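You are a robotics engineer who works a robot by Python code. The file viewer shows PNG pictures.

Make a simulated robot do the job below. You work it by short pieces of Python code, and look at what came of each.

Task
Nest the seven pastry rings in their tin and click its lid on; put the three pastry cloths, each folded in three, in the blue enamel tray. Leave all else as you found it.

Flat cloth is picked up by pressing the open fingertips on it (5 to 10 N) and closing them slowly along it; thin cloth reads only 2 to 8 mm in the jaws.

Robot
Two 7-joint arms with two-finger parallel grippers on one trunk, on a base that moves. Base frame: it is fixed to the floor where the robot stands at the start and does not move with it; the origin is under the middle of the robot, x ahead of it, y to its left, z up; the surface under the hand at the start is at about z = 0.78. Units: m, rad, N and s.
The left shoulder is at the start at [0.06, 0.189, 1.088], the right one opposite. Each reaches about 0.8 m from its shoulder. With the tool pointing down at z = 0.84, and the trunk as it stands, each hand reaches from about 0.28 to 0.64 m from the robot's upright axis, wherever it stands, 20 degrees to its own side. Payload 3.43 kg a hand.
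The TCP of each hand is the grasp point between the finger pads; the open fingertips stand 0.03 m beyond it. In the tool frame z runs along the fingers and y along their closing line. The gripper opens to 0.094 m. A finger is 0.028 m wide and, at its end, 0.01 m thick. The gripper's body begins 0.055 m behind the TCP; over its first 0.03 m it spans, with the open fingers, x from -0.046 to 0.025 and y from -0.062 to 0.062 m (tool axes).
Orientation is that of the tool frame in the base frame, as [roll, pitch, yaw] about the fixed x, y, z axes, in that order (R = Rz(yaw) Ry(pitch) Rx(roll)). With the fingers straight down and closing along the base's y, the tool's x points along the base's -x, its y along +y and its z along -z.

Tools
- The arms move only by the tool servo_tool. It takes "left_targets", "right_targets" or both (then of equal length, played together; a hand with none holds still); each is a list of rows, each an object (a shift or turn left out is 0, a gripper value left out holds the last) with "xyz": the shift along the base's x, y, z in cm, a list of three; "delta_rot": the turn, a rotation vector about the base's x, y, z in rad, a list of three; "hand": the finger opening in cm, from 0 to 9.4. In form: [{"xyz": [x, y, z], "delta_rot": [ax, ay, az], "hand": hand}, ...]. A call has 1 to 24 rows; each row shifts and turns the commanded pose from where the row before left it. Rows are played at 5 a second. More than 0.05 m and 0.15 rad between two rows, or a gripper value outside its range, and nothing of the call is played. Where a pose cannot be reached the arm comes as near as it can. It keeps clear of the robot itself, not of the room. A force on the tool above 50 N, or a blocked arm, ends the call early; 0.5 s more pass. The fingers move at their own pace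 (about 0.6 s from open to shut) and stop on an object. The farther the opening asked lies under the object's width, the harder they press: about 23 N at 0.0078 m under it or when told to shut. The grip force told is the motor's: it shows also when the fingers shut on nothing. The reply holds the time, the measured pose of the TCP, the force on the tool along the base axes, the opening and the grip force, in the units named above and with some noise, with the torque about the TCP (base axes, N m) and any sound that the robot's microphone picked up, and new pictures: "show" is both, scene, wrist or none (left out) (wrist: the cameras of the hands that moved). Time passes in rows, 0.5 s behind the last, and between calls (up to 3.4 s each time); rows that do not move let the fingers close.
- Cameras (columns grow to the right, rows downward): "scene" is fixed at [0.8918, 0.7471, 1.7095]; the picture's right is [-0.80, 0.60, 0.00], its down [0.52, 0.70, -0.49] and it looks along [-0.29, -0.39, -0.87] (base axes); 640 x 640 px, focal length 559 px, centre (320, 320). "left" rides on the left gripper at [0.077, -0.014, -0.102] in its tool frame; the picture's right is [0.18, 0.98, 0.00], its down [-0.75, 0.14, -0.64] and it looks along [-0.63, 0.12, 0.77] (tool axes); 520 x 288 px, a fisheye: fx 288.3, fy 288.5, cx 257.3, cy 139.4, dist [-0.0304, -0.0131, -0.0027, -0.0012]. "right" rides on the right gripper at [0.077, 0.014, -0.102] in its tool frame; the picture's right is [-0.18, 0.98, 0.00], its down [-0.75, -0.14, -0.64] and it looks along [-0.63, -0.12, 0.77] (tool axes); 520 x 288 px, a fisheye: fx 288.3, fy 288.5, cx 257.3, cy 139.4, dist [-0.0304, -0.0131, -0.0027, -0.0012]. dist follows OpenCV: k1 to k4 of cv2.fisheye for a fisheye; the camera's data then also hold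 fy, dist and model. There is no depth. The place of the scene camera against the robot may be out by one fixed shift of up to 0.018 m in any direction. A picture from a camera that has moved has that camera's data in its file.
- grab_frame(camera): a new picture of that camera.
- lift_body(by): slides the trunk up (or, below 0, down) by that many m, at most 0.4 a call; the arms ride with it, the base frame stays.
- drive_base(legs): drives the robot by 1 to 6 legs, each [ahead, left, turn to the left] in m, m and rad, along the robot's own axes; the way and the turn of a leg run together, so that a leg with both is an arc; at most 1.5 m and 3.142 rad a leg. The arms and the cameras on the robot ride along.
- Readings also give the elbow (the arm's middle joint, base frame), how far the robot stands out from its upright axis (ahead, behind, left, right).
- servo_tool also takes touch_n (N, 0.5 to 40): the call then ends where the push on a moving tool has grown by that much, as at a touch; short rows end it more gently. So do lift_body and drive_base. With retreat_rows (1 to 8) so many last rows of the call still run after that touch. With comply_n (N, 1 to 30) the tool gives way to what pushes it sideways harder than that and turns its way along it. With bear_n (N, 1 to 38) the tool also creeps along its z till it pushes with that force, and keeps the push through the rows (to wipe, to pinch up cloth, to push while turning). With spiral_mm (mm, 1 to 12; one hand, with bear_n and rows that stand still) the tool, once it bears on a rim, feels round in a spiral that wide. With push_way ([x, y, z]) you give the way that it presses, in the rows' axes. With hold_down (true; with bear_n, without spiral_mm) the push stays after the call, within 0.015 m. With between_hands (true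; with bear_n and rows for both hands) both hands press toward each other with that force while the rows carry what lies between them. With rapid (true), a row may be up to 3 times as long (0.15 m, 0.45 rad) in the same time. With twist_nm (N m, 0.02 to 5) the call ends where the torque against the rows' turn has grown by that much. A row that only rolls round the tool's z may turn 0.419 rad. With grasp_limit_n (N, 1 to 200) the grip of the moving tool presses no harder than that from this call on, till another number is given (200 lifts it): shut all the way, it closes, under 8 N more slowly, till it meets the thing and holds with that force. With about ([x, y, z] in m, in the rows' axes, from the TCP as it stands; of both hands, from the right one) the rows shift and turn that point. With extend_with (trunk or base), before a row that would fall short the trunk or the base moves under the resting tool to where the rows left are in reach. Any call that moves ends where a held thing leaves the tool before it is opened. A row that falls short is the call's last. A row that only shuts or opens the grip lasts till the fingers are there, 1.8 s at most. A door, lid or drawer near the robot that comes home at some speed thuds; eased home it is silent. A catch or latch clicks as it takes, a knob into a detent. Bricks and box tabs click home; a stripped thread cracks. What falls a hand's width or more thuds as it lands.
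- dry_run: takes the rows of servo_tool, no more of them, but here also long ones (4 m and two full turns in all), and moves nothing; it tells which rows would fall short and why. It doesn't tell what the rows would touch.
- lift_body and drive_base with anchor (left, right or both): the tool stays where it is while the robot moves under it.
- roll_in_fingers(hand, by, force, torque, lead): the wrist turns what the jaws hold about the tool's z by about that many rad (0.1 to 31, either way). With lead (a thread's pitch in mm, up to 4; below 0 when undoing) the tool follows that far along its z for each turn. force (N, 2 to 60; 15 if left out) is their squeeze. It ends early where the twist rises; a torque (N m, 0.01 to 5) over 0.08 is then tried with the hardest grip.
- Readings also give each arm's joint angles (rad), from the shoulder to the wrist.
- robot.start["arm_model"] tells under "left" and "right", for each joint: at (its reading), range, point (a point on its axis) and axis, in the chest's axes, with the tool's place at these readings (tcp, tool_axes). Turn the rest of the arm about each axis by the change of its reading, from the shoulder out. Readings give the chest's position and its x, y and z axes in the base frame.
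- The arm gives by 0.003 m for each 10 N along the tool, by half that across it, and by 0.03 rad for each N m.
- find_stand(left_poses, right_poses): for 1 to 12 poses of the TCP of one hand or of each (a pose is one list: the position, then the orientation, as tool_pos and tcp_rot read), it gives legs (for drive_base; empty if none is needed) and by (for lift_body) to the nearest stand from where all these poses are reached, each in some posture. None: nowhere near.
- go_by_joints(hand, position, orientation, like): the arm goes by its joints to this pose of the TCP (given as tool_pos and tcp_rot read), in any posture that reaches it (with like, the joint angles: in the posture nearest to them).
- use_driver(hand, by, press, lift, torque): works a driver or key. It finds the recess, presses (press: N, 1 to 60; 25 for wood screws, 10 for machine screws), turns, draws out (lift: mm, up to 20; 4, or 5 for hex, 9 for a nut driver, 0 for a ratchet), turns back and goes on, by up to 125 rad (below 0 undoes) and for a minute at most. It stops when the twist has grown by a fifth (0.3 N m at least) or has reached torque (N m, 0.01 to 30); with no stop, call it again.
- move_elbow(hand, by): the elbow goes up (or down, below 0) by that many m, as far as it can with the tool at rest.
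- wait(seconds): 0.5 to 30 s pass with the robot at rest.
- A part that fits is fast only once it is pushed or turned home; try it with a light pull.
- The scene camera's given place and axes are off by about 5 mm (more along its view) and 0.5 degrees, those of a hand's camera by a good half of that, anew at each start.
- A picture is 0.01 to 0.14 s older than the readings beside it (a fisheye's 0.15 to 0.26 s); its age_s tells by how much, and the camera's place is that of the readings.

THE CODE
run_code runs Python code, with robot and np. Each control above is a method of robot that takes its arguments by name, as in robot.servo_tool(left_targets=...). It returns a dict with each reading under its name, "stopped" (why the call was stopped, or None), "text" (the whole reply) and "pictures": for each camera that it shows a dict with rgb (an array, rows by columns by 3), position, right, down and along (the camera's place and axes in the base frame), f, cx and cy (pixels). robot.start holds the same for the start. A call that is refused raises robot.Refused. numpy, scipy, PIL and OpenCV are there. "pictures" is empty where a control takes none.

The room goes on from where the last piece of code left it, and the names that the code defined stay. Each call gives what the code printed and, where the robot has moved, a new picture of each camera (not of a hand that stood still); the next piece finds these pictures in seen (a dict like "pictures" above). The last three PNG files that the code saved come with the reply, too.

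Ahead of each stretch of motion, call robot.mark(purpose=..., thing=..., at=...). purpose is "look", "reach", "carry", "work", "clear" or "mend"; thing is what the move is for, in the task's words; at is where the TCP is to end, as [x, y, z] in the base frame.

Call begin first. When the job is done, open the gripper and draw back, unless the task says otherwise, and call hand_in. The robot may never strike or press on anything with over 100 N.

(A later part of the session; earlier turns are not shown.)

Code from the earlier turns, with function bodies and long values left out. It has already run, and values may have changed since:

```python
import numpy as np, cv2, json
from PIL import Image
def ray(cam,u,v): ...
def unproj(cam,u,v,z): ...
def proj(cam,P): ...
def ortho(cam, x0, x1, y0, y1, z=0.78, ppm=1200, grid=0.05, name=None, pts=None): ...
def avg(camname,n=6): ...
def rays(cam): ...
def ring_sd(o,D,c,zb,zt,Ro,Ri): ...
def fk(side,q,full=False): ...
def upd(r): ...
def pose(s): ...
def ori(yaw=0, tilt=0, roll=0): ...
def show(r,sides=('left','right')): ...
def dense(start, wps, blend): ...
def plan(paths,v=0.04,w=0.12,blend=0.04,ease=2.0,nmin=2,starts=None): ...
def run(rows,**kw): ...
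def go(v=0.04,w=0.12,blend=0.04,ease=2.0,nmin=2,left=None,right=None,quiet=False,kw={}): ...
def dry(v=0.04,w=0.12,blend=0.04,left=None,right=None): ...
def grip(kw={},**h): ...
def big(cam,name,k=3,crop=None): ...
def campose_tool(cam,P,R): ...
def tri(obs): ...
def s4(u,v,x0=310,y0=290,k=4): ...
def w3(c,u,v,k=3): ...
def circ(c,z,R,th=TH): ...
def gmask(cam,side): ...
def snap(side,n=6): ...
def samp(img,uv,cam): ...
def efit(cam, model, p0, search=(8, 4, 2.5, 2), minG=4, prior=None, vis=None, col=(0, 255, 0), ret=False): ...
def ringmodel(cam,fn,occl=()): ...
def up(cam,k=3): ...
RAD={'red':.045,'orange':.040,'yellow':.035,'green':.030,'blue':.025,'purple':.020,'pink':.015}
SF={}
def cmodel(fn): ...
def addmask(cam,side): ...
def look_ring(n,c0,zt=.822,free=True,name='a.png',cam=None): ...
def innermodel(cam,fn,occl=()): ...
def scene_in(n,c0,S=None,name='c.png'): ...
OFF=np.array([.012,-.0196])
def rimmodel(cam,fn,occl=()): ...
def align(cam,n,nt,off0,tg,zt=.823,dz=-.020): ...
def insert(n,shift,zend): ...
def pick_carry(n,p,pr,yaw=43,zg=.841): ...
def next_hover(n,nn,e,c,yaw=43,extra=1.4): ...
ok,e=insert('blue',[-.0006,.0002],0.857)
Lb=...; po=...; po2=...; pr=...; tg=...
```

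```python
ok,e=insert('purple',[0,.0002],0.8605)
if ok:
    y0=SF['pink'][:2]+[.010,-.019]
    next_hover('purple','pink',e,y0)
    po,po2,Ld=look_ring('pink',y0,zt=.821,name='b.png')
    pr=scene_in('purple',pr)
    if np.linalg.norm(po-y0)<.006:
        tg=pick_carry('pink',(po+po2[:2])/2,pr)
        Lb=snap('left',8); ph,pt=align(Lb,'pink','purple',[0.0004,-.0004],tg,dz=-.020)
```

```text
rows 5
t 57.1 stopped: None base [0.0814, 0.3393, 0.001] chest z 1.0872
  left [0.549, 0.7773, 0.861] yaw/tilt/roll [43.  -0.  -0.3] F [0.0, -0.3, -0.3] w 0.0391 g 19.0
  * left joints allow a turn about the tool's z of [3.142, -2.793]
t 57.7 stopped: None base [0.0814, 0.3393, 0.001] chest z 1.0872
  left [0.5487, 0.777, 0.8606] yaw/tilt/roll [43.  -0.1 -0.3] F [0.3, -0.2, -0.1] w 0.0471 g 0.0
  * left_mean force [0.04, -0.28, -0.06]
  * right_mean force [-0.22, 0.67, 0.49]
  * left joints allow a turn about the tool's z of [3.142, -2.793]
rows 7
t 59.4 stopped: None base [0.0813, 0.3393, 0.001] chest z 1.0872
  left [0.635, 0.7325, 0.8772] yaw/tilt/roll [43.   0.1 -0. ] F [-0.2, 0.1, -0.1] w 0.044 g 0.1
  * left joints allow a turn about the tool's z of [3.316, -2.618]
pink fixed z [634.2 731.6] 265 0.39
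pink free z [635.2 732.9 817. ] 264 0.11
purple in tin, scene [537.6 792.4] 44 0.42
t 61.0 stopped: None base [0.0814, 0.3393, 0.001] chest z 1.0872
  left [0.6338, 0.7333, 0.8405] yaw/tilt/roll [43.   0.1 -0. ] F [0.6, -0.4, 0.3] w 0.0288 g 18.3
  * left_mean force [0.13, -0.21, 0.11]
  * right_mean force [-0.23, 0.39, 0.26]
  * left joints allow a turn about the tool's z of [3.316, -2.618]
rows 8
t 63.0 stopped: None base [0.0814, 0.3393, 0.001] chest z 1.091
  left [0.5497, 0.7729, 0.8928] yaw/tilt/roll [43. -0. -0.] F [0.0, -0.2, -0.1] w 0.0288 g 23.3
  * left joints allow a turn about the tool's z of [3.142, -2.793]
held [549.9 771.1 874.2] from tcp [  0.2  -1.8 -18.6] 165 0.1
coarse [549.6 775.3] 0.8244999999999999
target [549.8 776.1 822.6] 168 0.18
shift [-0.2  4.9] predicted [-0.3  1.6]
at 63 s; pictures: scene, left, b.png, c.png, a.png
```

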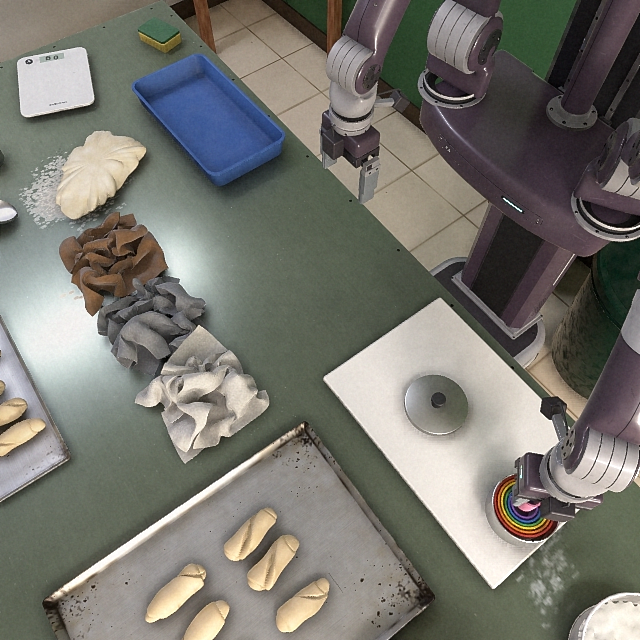

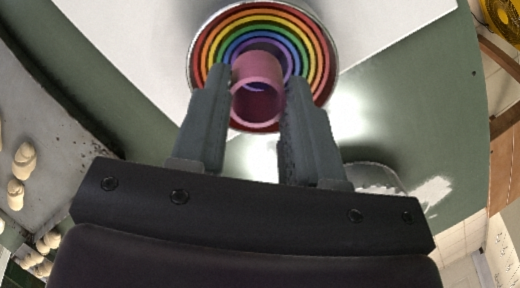

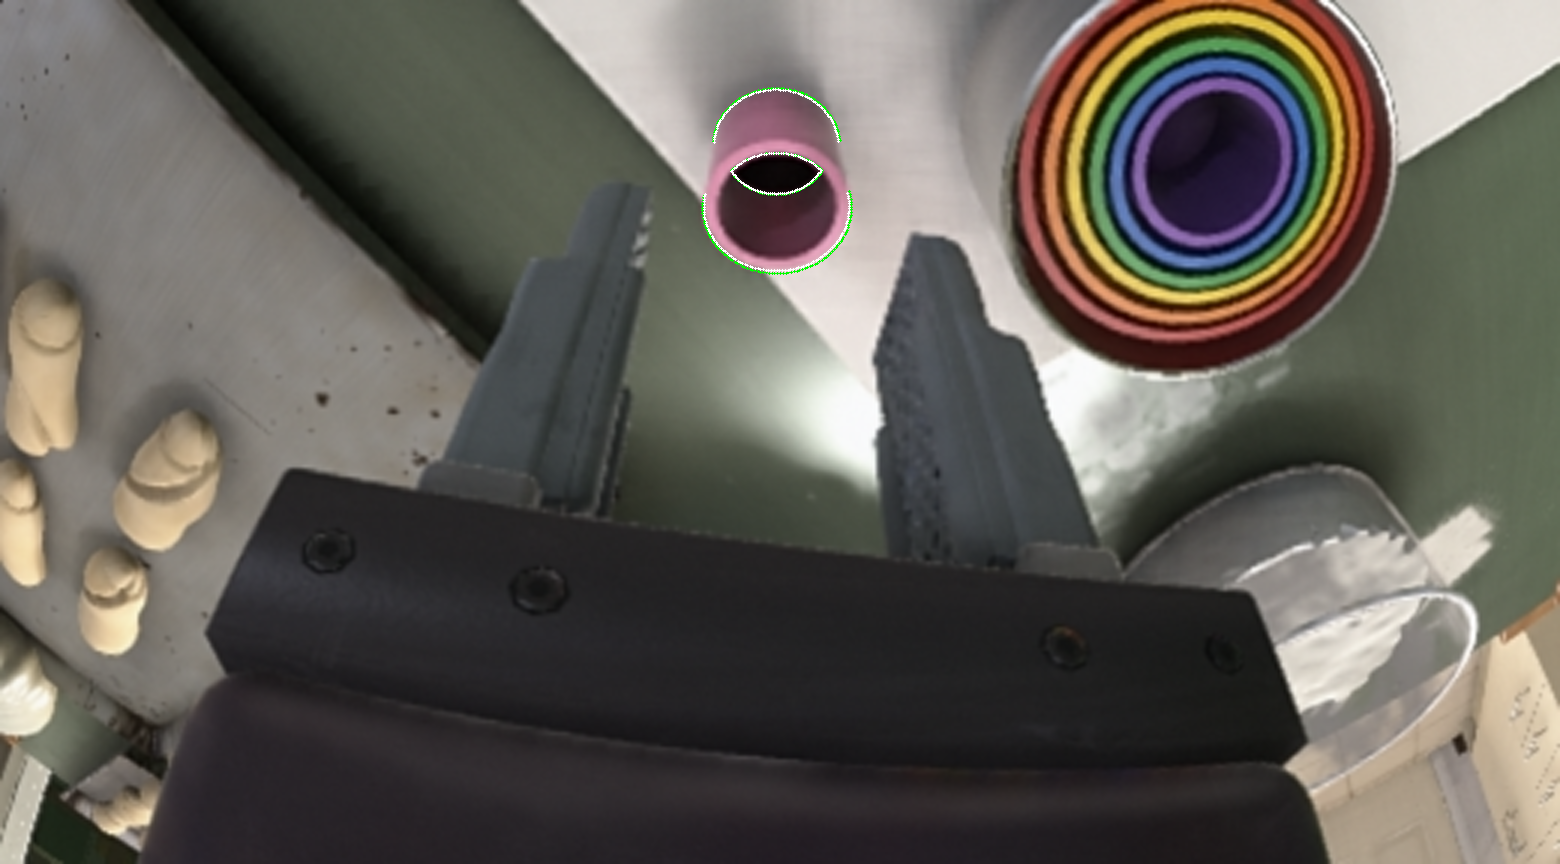

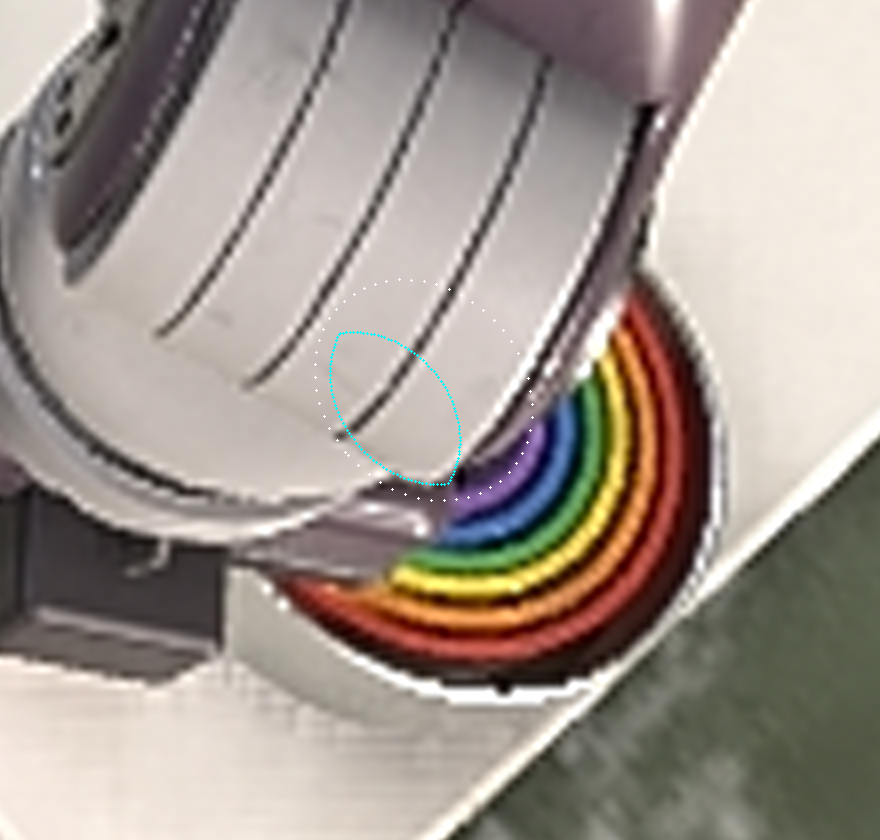

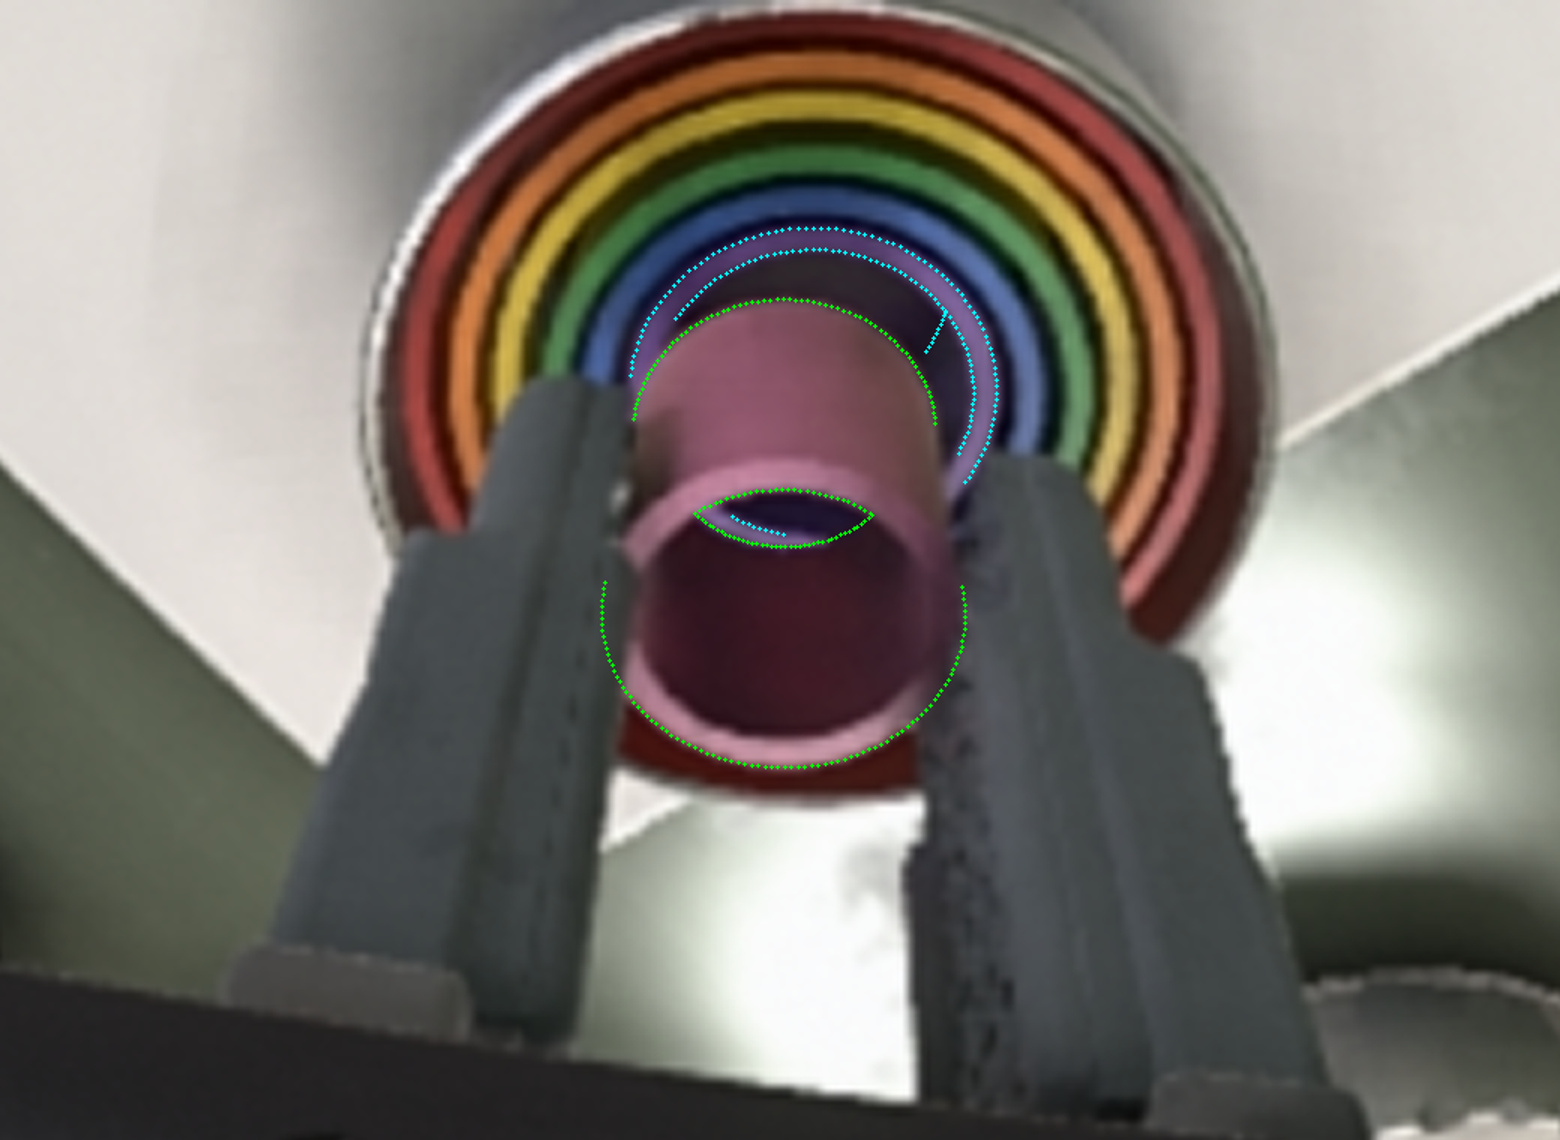

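```python
Ltin=Lb
ok,e=insert('pink',[-.0005,.0047],0.8605)
if ok:
    Ltin2=snap('left',8)
    Sd=avg('scene',6); c=unproj(Sd,436,404,.80)
    p,k,_=efit(Sd,cmodel(lambda p:[(p[:2],.80,p[2],0,360)]),[c[0],c[1],.054],search=(3,2,1.5)); print('lid scene',(p*1000).round(1),k)
    y0=p[:2]+[.0095,-.015]
    robot.mark(purpose='clear',thing='pink pastry ring',at=e.tolist())
    r=grip(left=3.7)
    robot.mark(purpose='reach',thing='lid of the tin',at=[*y0,0.895])
    r=go(left=[([e[0],e[1],0.895],),([*y0,0.895],ori(43),4.0)],blend=0.02,v=0.035)
    Ll=snap('left',8); big(Ll,'a.png'); big(Ltin2,'b.png'); Sd=avg('scene',8); big(Sd,'c.png',8,(470,455,580,560))
```

```text
rows 6
t 64.9 stopped: None base [0.0814, 0.3393, 0.001] chest z 1.091
  left [0.5482, 0.7772, 0.8608] yaw/tilt/roll [43. -0. -0.] F [0.2, -0.4, 0.1] w 0.0288 g 23.2
  * left joints allow a turn about the tool's z of [3.142, -2.793]
lid scene [523.  588.7  54.4] 130
t 65.5 stopped: None base [0.0814, 0.3393, 0.001] chest z 1.091
  left [0.5486, 0.7772, 0.8611] yaw/tilt/roll [43. -0. -0.] F [0.3, -0.4, 0.0] w 0.0369 g 0.0
  * left_mean force [0.18, -0.27, -0.03]
  * right_mean force [-0.08, 0.55, 0.25]
  * left joints allow a turn about the tool's z of [3.142, -2.793]
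rows 9
t 68.2 stopped: None base [0.0814, 0.3393, 0.001] chest z 1.0908
  left [0.5327, 0.5739, 0.895] yaw/tilt/roll [43.   0.2  0.1] F [0.1, 0.0, 0.1] w 0.0397 g 0.1
  * left joints allow a turn about the tool's z of [3.665, -2.269]
at 68 s; pictures: scene, left, a.png, b.png, c.png
```

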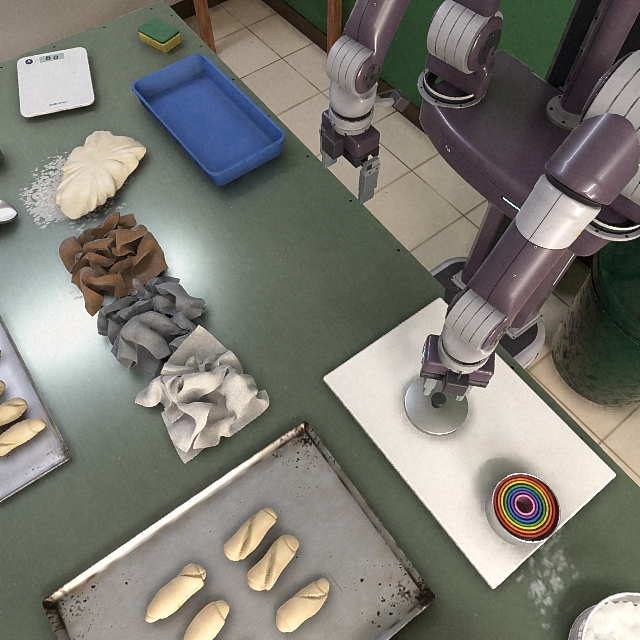

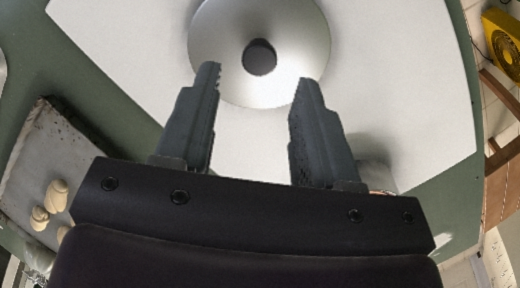

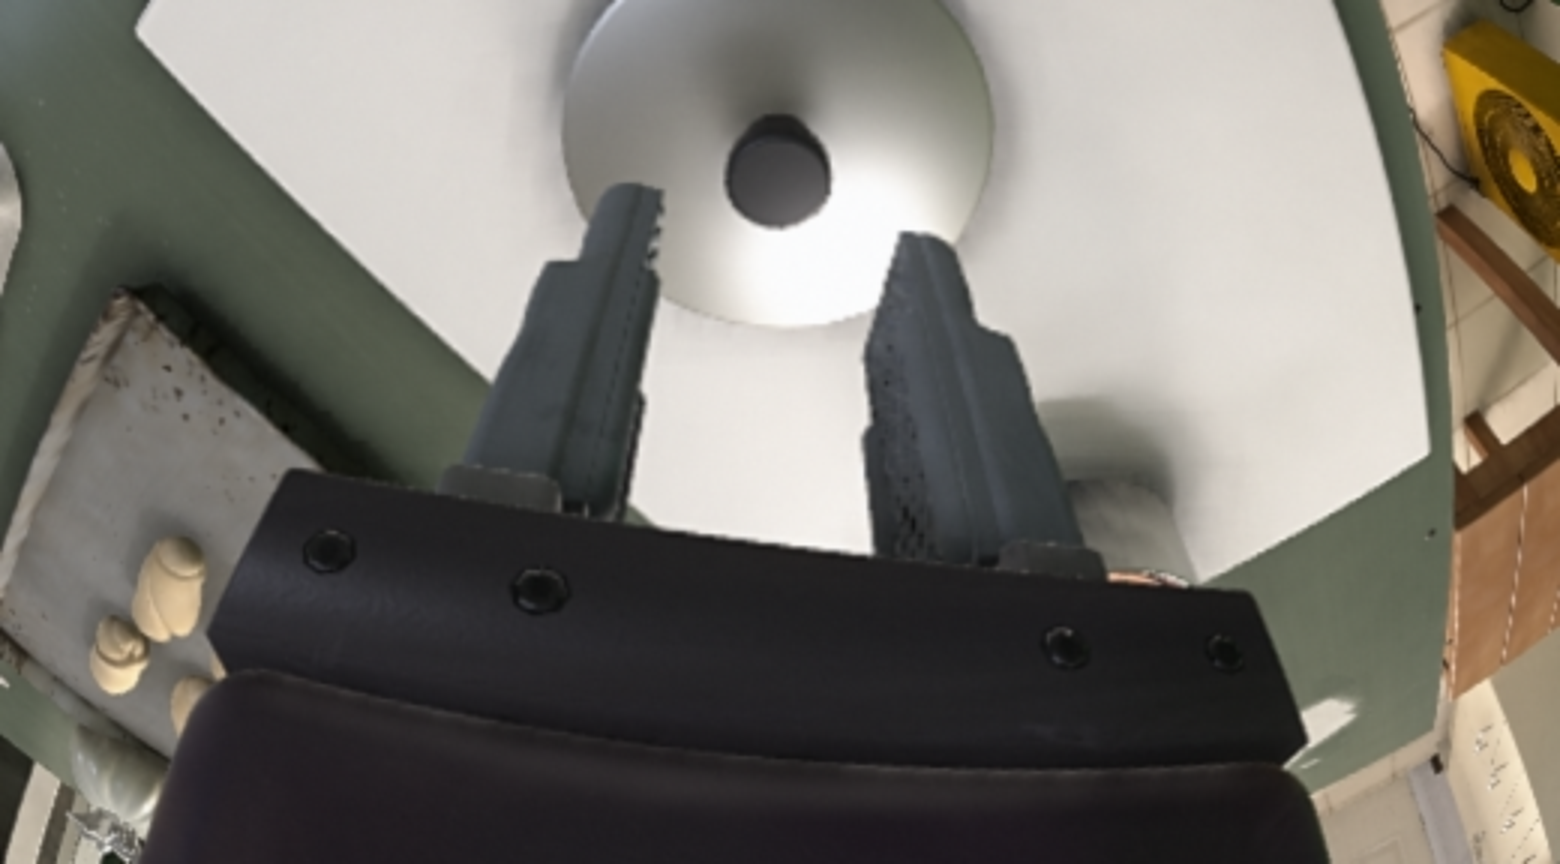

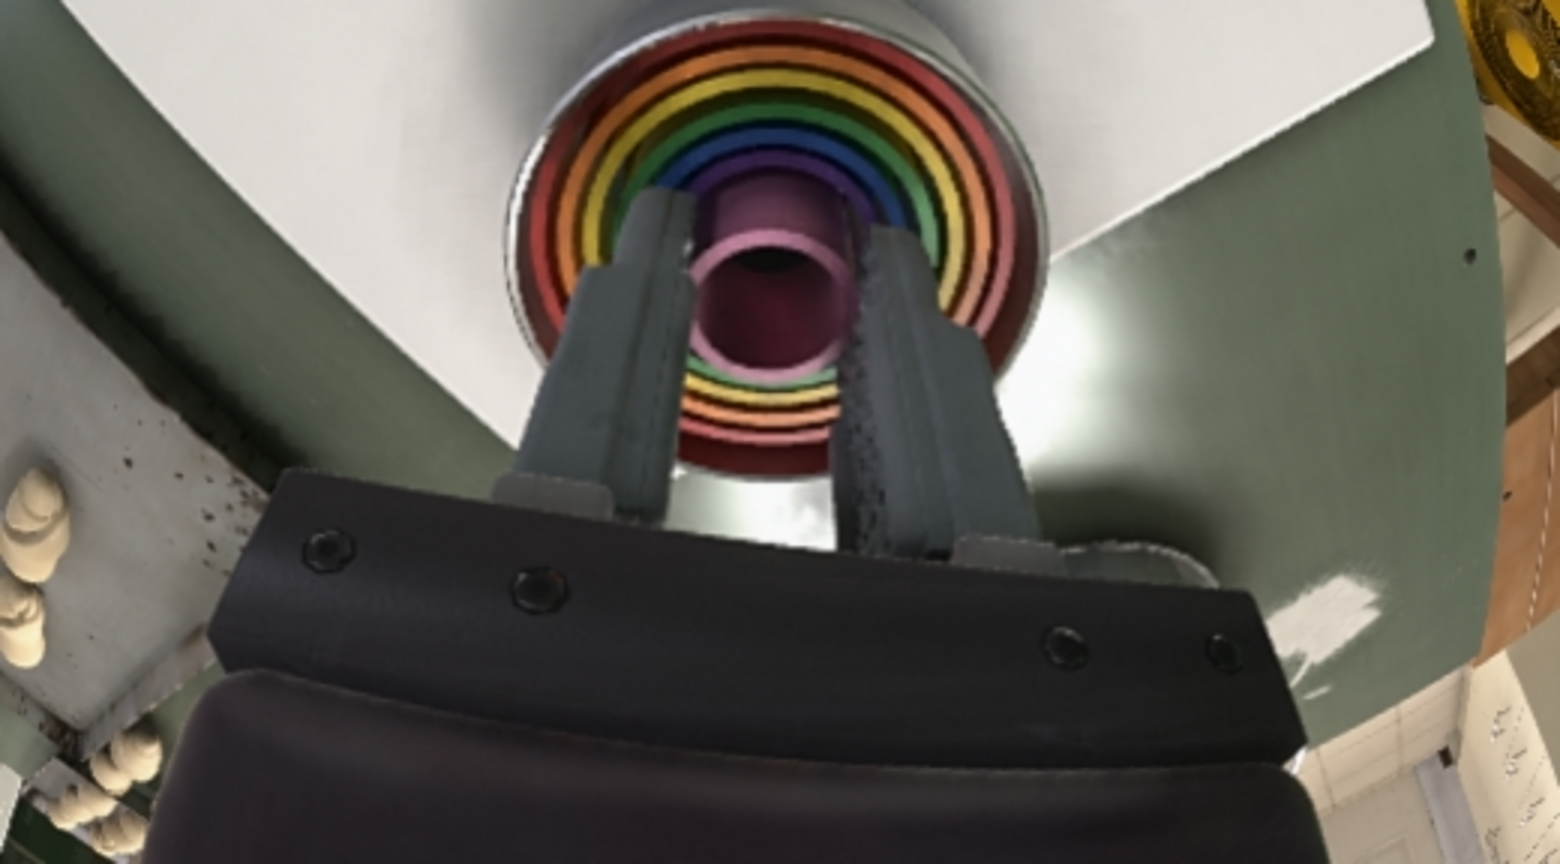

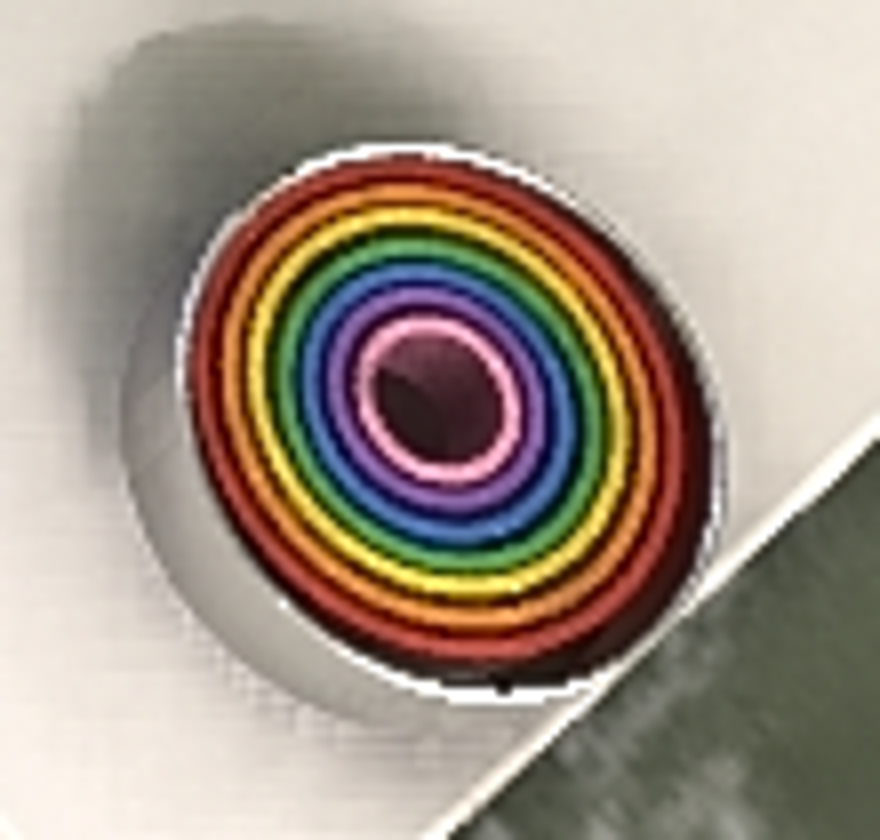

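```python
out=[]
for cam in (Ltin,Ltin2):
    vis=up(cam,4)
    for z in (.828,.830):
        p,k,e=efit(cam,cmodel(lambda p:[(p[:2],z,p[2],0,360)]),[.551,.778,.0495],search=(3,2,1.5),vis=vis if z==.828 else None); print('tin',z,(p*1000).round(1),k,round(e,2))
    p,k,e=efit(cam,rimmodel(cam,lambda p:(p[:2],p[2],.034,.04,.0375)),[.5487,.776,.824],search=(2,1.5,1.5),vis=vis,col=(0,255,255)); print('orange',(p*1000).round(1),k,round(e,2))
    out.append(vis[:680,640:1440])
Image.fromarray(np.hstack(out)).save('b.png')
vis=up(Ll,4)
p,k,e=efit(Ll,cmodel(lambda p:[(p[:2],.797,p[2],-80,160)]),[.5325,.574,.054],search=(5,2,1.5),vis=vis); print('lid',(p*1000).round(1),k,round(e,2))
for z in(.822,.826,.830):
    c=unproj(Ll,779/3-.5,181/3-.5,z)
    p,k,e=efit(Ll,cmodel(lambda p:[(p[:2],z,p[2],-60,150)]),[*c[:2],.011],search=(3,2,1.5),vis=vis); print('knob',z,(p*1000).round(1),k,round(e,2))
Image.fromarray(vis[:680,640:1440]).save('a.png')
big(Lb,'c.png',2)
```

```text
tin 0.828 [550.3 778.7  49.6] 80 0.14
tin 0.83 [549.8 777.9  49.1] 83 0.15
orange [549.9 776.6 823.4] 237 0.21
tin 0.828 [550.1 778.6  49. ] 101 0.18
tin 0.83 [549.4 777.7  48.2] 101 0.17
orange [548.1 776.2 823.4] 225 0.27
lid [533.3 575.6  54. ] 49 0.12
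knob 0.822 [532.4 574.1  11.6] 93 0.09
knob 0.826 [531.4 572.6  11.4] 93 0.1
knob 0.83 [530.3 571.2  11.1] 93 0.1
at 68 s; pictures: b.png, a.png, c.png
```

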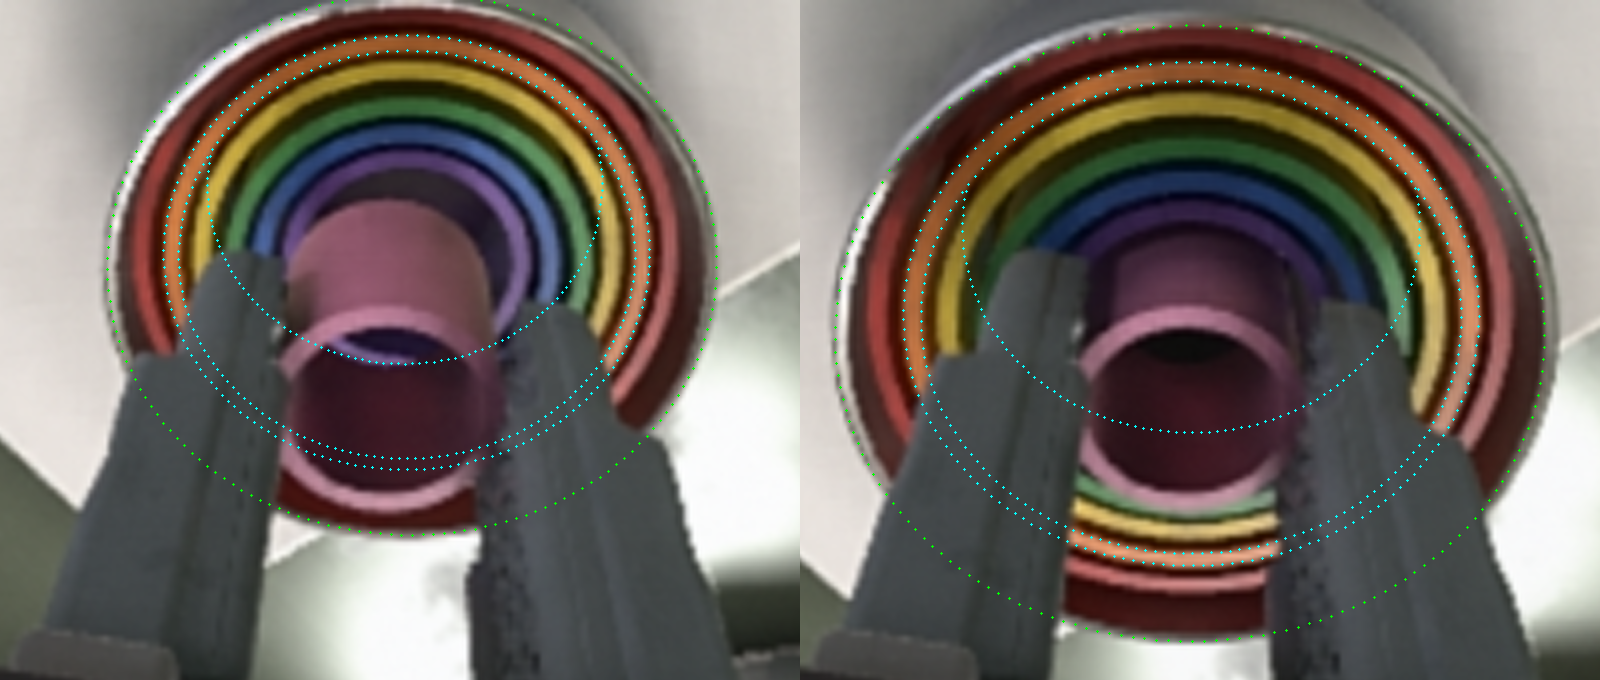

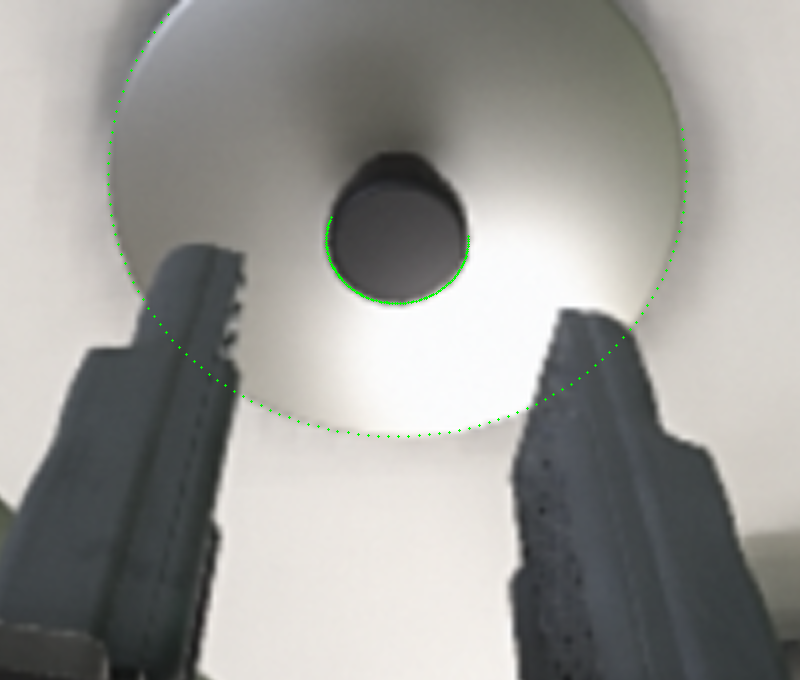

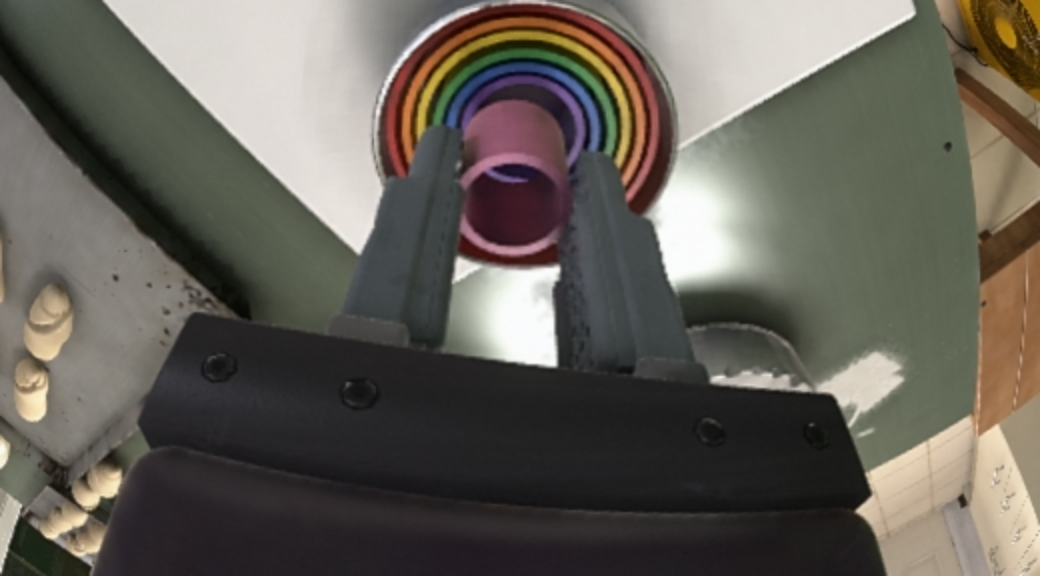

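```python
g=np.array([.5325,.5752,.837])
robot.mark(purpose='reach',thing='lid of the tin',at=g.tolist())
r=go(left=[(g,ori(43),3.6)],v=0.022,ease=1)
r=grip(left=0)
Lg=snap('left',6)
if .015<r['left_width']<.028:
    h=np.array([.5494,.7786,.892])
    robot.mark(purpose='carry',thing='lid of the tin',at=h.tolist())
    r=go(left=[([g[0],g[1],0.90],),([h[0],h[1],0.90],),(h,)],blend=0.02,v=0.033)
Lh=snap('left',8); Sh=avg('scene',8); big(Lg,'a.png'); big(Lh,'b.png'); big(Sh,'c.png',8,(470,455,580,560))
```

```text
rows 4
t 69.5 stopped: None base [0.0814, 0.3393, 0.001] chest z 1.0908
  left [0.5321, 0.5748, 0.8368] yaw/tilt/roll [43.   0.1  0.2] F [0.3, -0.1, 0.3] w 0.0369 g 0.1
  * left joints allow a turn about the tool's z of [3.491, -2.269]
t 70.0 stopped: None base [0.0814, 0.3393, 0.001] chest z 1.0908
  left [0.5325, 0.5748, 0.8371] yaw/tilt/roll [43.   0.1  0.2] F [0.2, -0.5, 0.0] w 0.0223 g 23.3
  * left_mean force [0.22, -0.32, 0.38]
  * right_mean force [0.16, 0.72, 0.2]
  * left joints allow a turn about the tool's z of [3.491, -2.269]
rows 11
t 73.4 stopped: None base [0.0814, 0.3393, 0.001] chest z 1.0909
  left [0.5492, 0.7784, 0.8916] yaw/tilt/roll [43.  -0.2  0. ] F [0.3, -0.2, -0.2] w 0.0223 g 23.2
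  * left joints allow a turn about the tool's z of [3.142, -2.793]
at 73 s; pictures: scene, left, a.png, b.png, c.png
```

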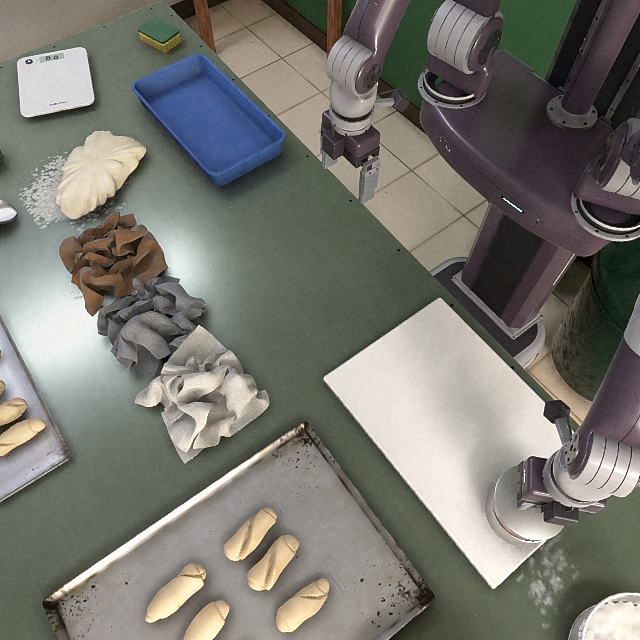

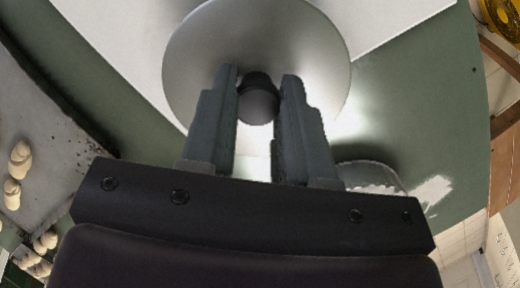

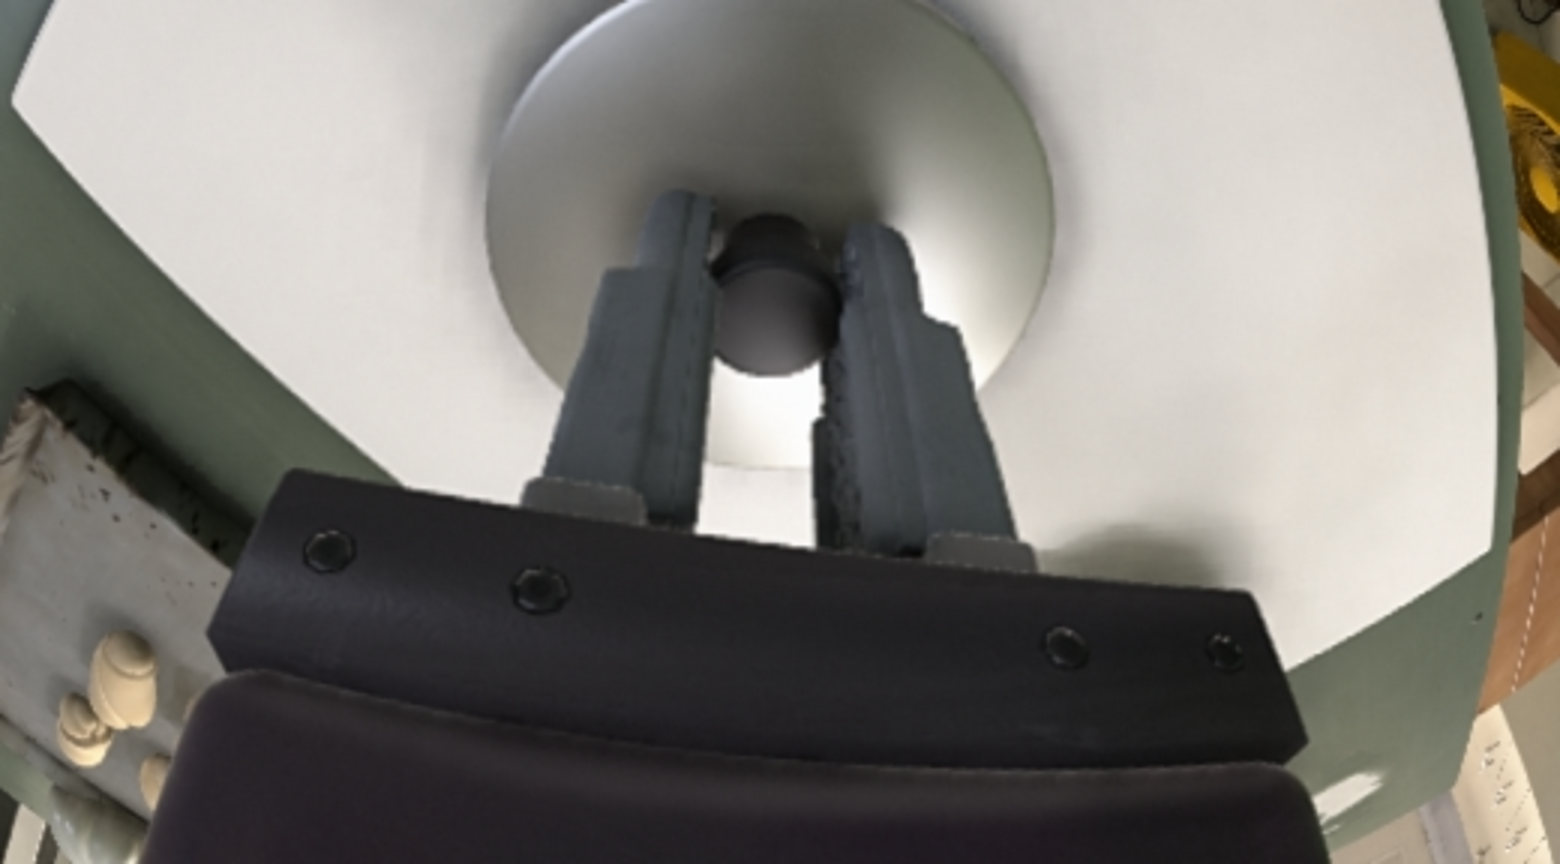

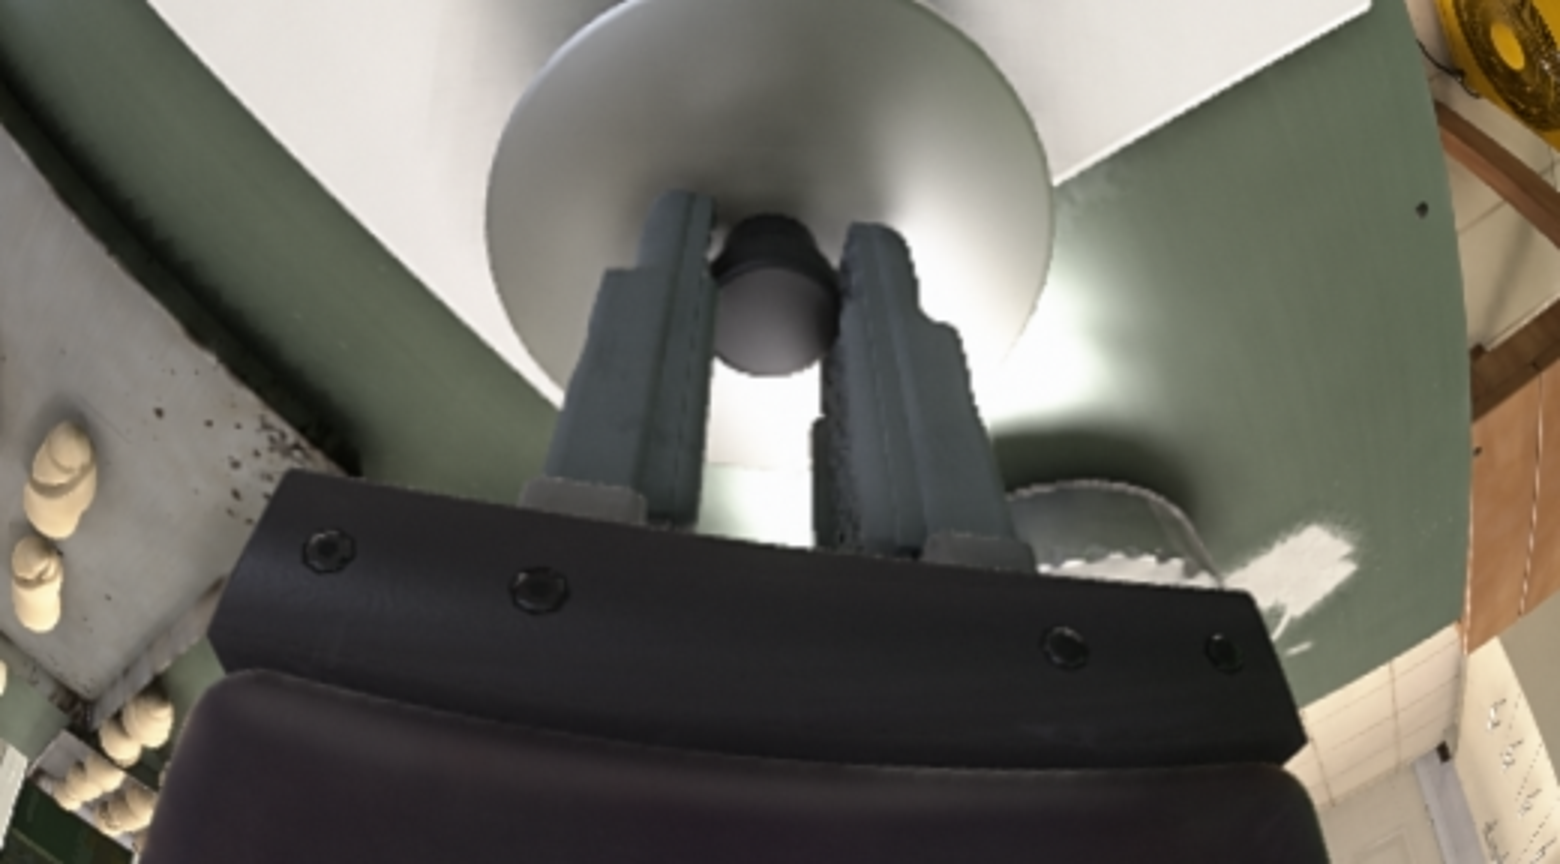

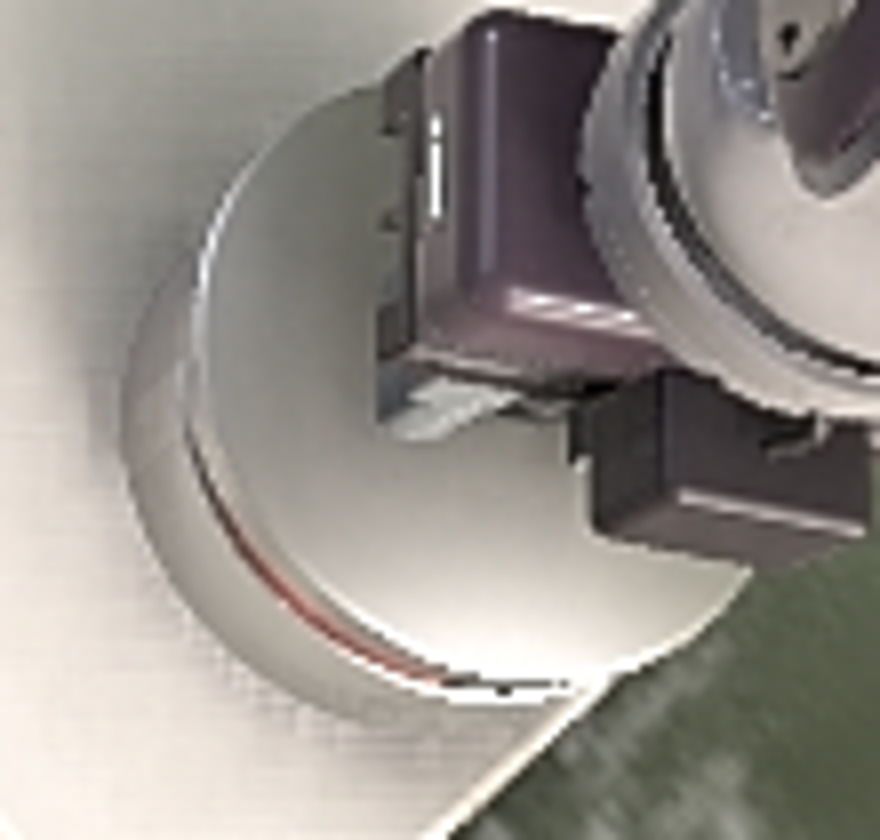

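```python
vis=up(Lg,4); P,R=Lg['tool']
for z in (.795,.797,.799):
    p,k,e=efit(Lg,cmodel(lambda p:[(p[:2],z,p[2],-70,156)]),[.533,.575,.054],search=(4,2,1.5),vis=vis,minG=2.5); print('lid',z,(p*1000).round(1),'off',((p[:2]-P[:2])*1000).round(1),k,round(e,2))
    p,k,e=efit(Ll,cmodel(lambda p:[(p[:2],z,p[2],-70,156)]),[.533,.575,.054],search=(4,2,1.5),minG=2.5); print('   far',(p*1000).round(1))
Lg2=dict(Lg); Lg2.pop('gm')
for z in(.820,.822,.824):
    c=unproj(Lg,774/3-.5,320/3-.5,z)
    p,k,e=efit(Lg2,cmodel(lambda p:[(p[:2],z,.0116,-10,95)]),[*c[:2]],search=(3,2,1.5),vis=vis); print('knob',z,(p*1000).round(1),'off',((p[:2]-P[:2])*1000).round(1),k,round(e,2))
Image.fromarray(vis[:680,600:1440]).save('a.png')
```

```text
lid 0.795 [534.2 575.3  55.2] off [1.7 0.5] 43 0.09
   far [533.8 576.3  54.6]
lid 0.797 [533.6 574.4  54.5] off [ 1.1 -0.4] 43 0.11
   far [533.3 575.6  54. ]
lid 0.799 [532.9 573.5  53.7] off [ 0.4 -1.3] 43 0.1
   far [532.8 575.   53.5]
knob 0.82 [533.4 574. ] off [ 0.9 -0.8] 43 0.09
knob 0.822 [532.5 572.8] off [-0. -2.] 43 0.08
knob 0.824 [531.5 571.6] off [-1.  -3.2] 42 0.1
at 73 s; pictures: a.png
```

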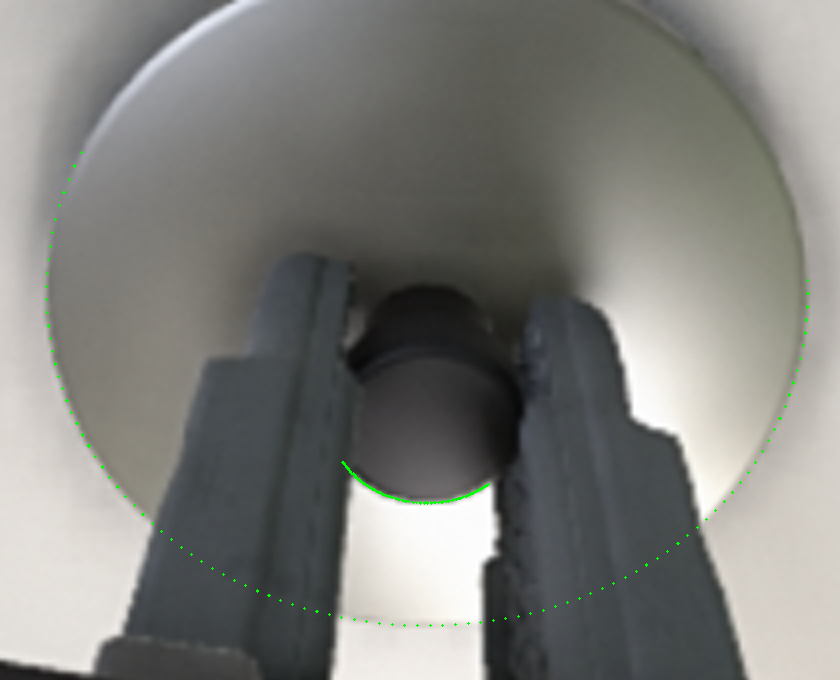

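```python
robot.mark(purpose='carry',thing='lid of the tin',at=[.549,.779,.872])
r=go(left=[([.549,.779,.886],ori(43)),([.549,.779,.866],)],v=0.005,blend=0.002,ease=1,kw=dict(touch_n=4))
print(r['left_torque'])
Sh=avg('scene',6); big(Sh,'c.png',8,(470,455,580,560))
```

```text
rows 7
t 75.5 stopped: stopped in row 7 (left hand): the force on the tool changed by as much as was asked; the commanded pose now lies on the row's line, as far along as the tool got base [0.0814, 0.3393, 0.001] chest z 1.0908
  left [0.5499, 0.7791, 0.8697] yaw/tilt/roll [43.  -0.1 -0.2] F [0.1, 0.2, 0.2] w 0.0223 g 23.0
  * left joints allow a turn about the tool's z of [3.142, -2.793]
  * stopped in row 7 (left hand) the force on the tool changed by as much as was asked; the commanded pose now lies on the row's line, as far along as the tool got
[0.04, -0.04, 0.01]
at 75 s; pictures: scene, left, c.png
```

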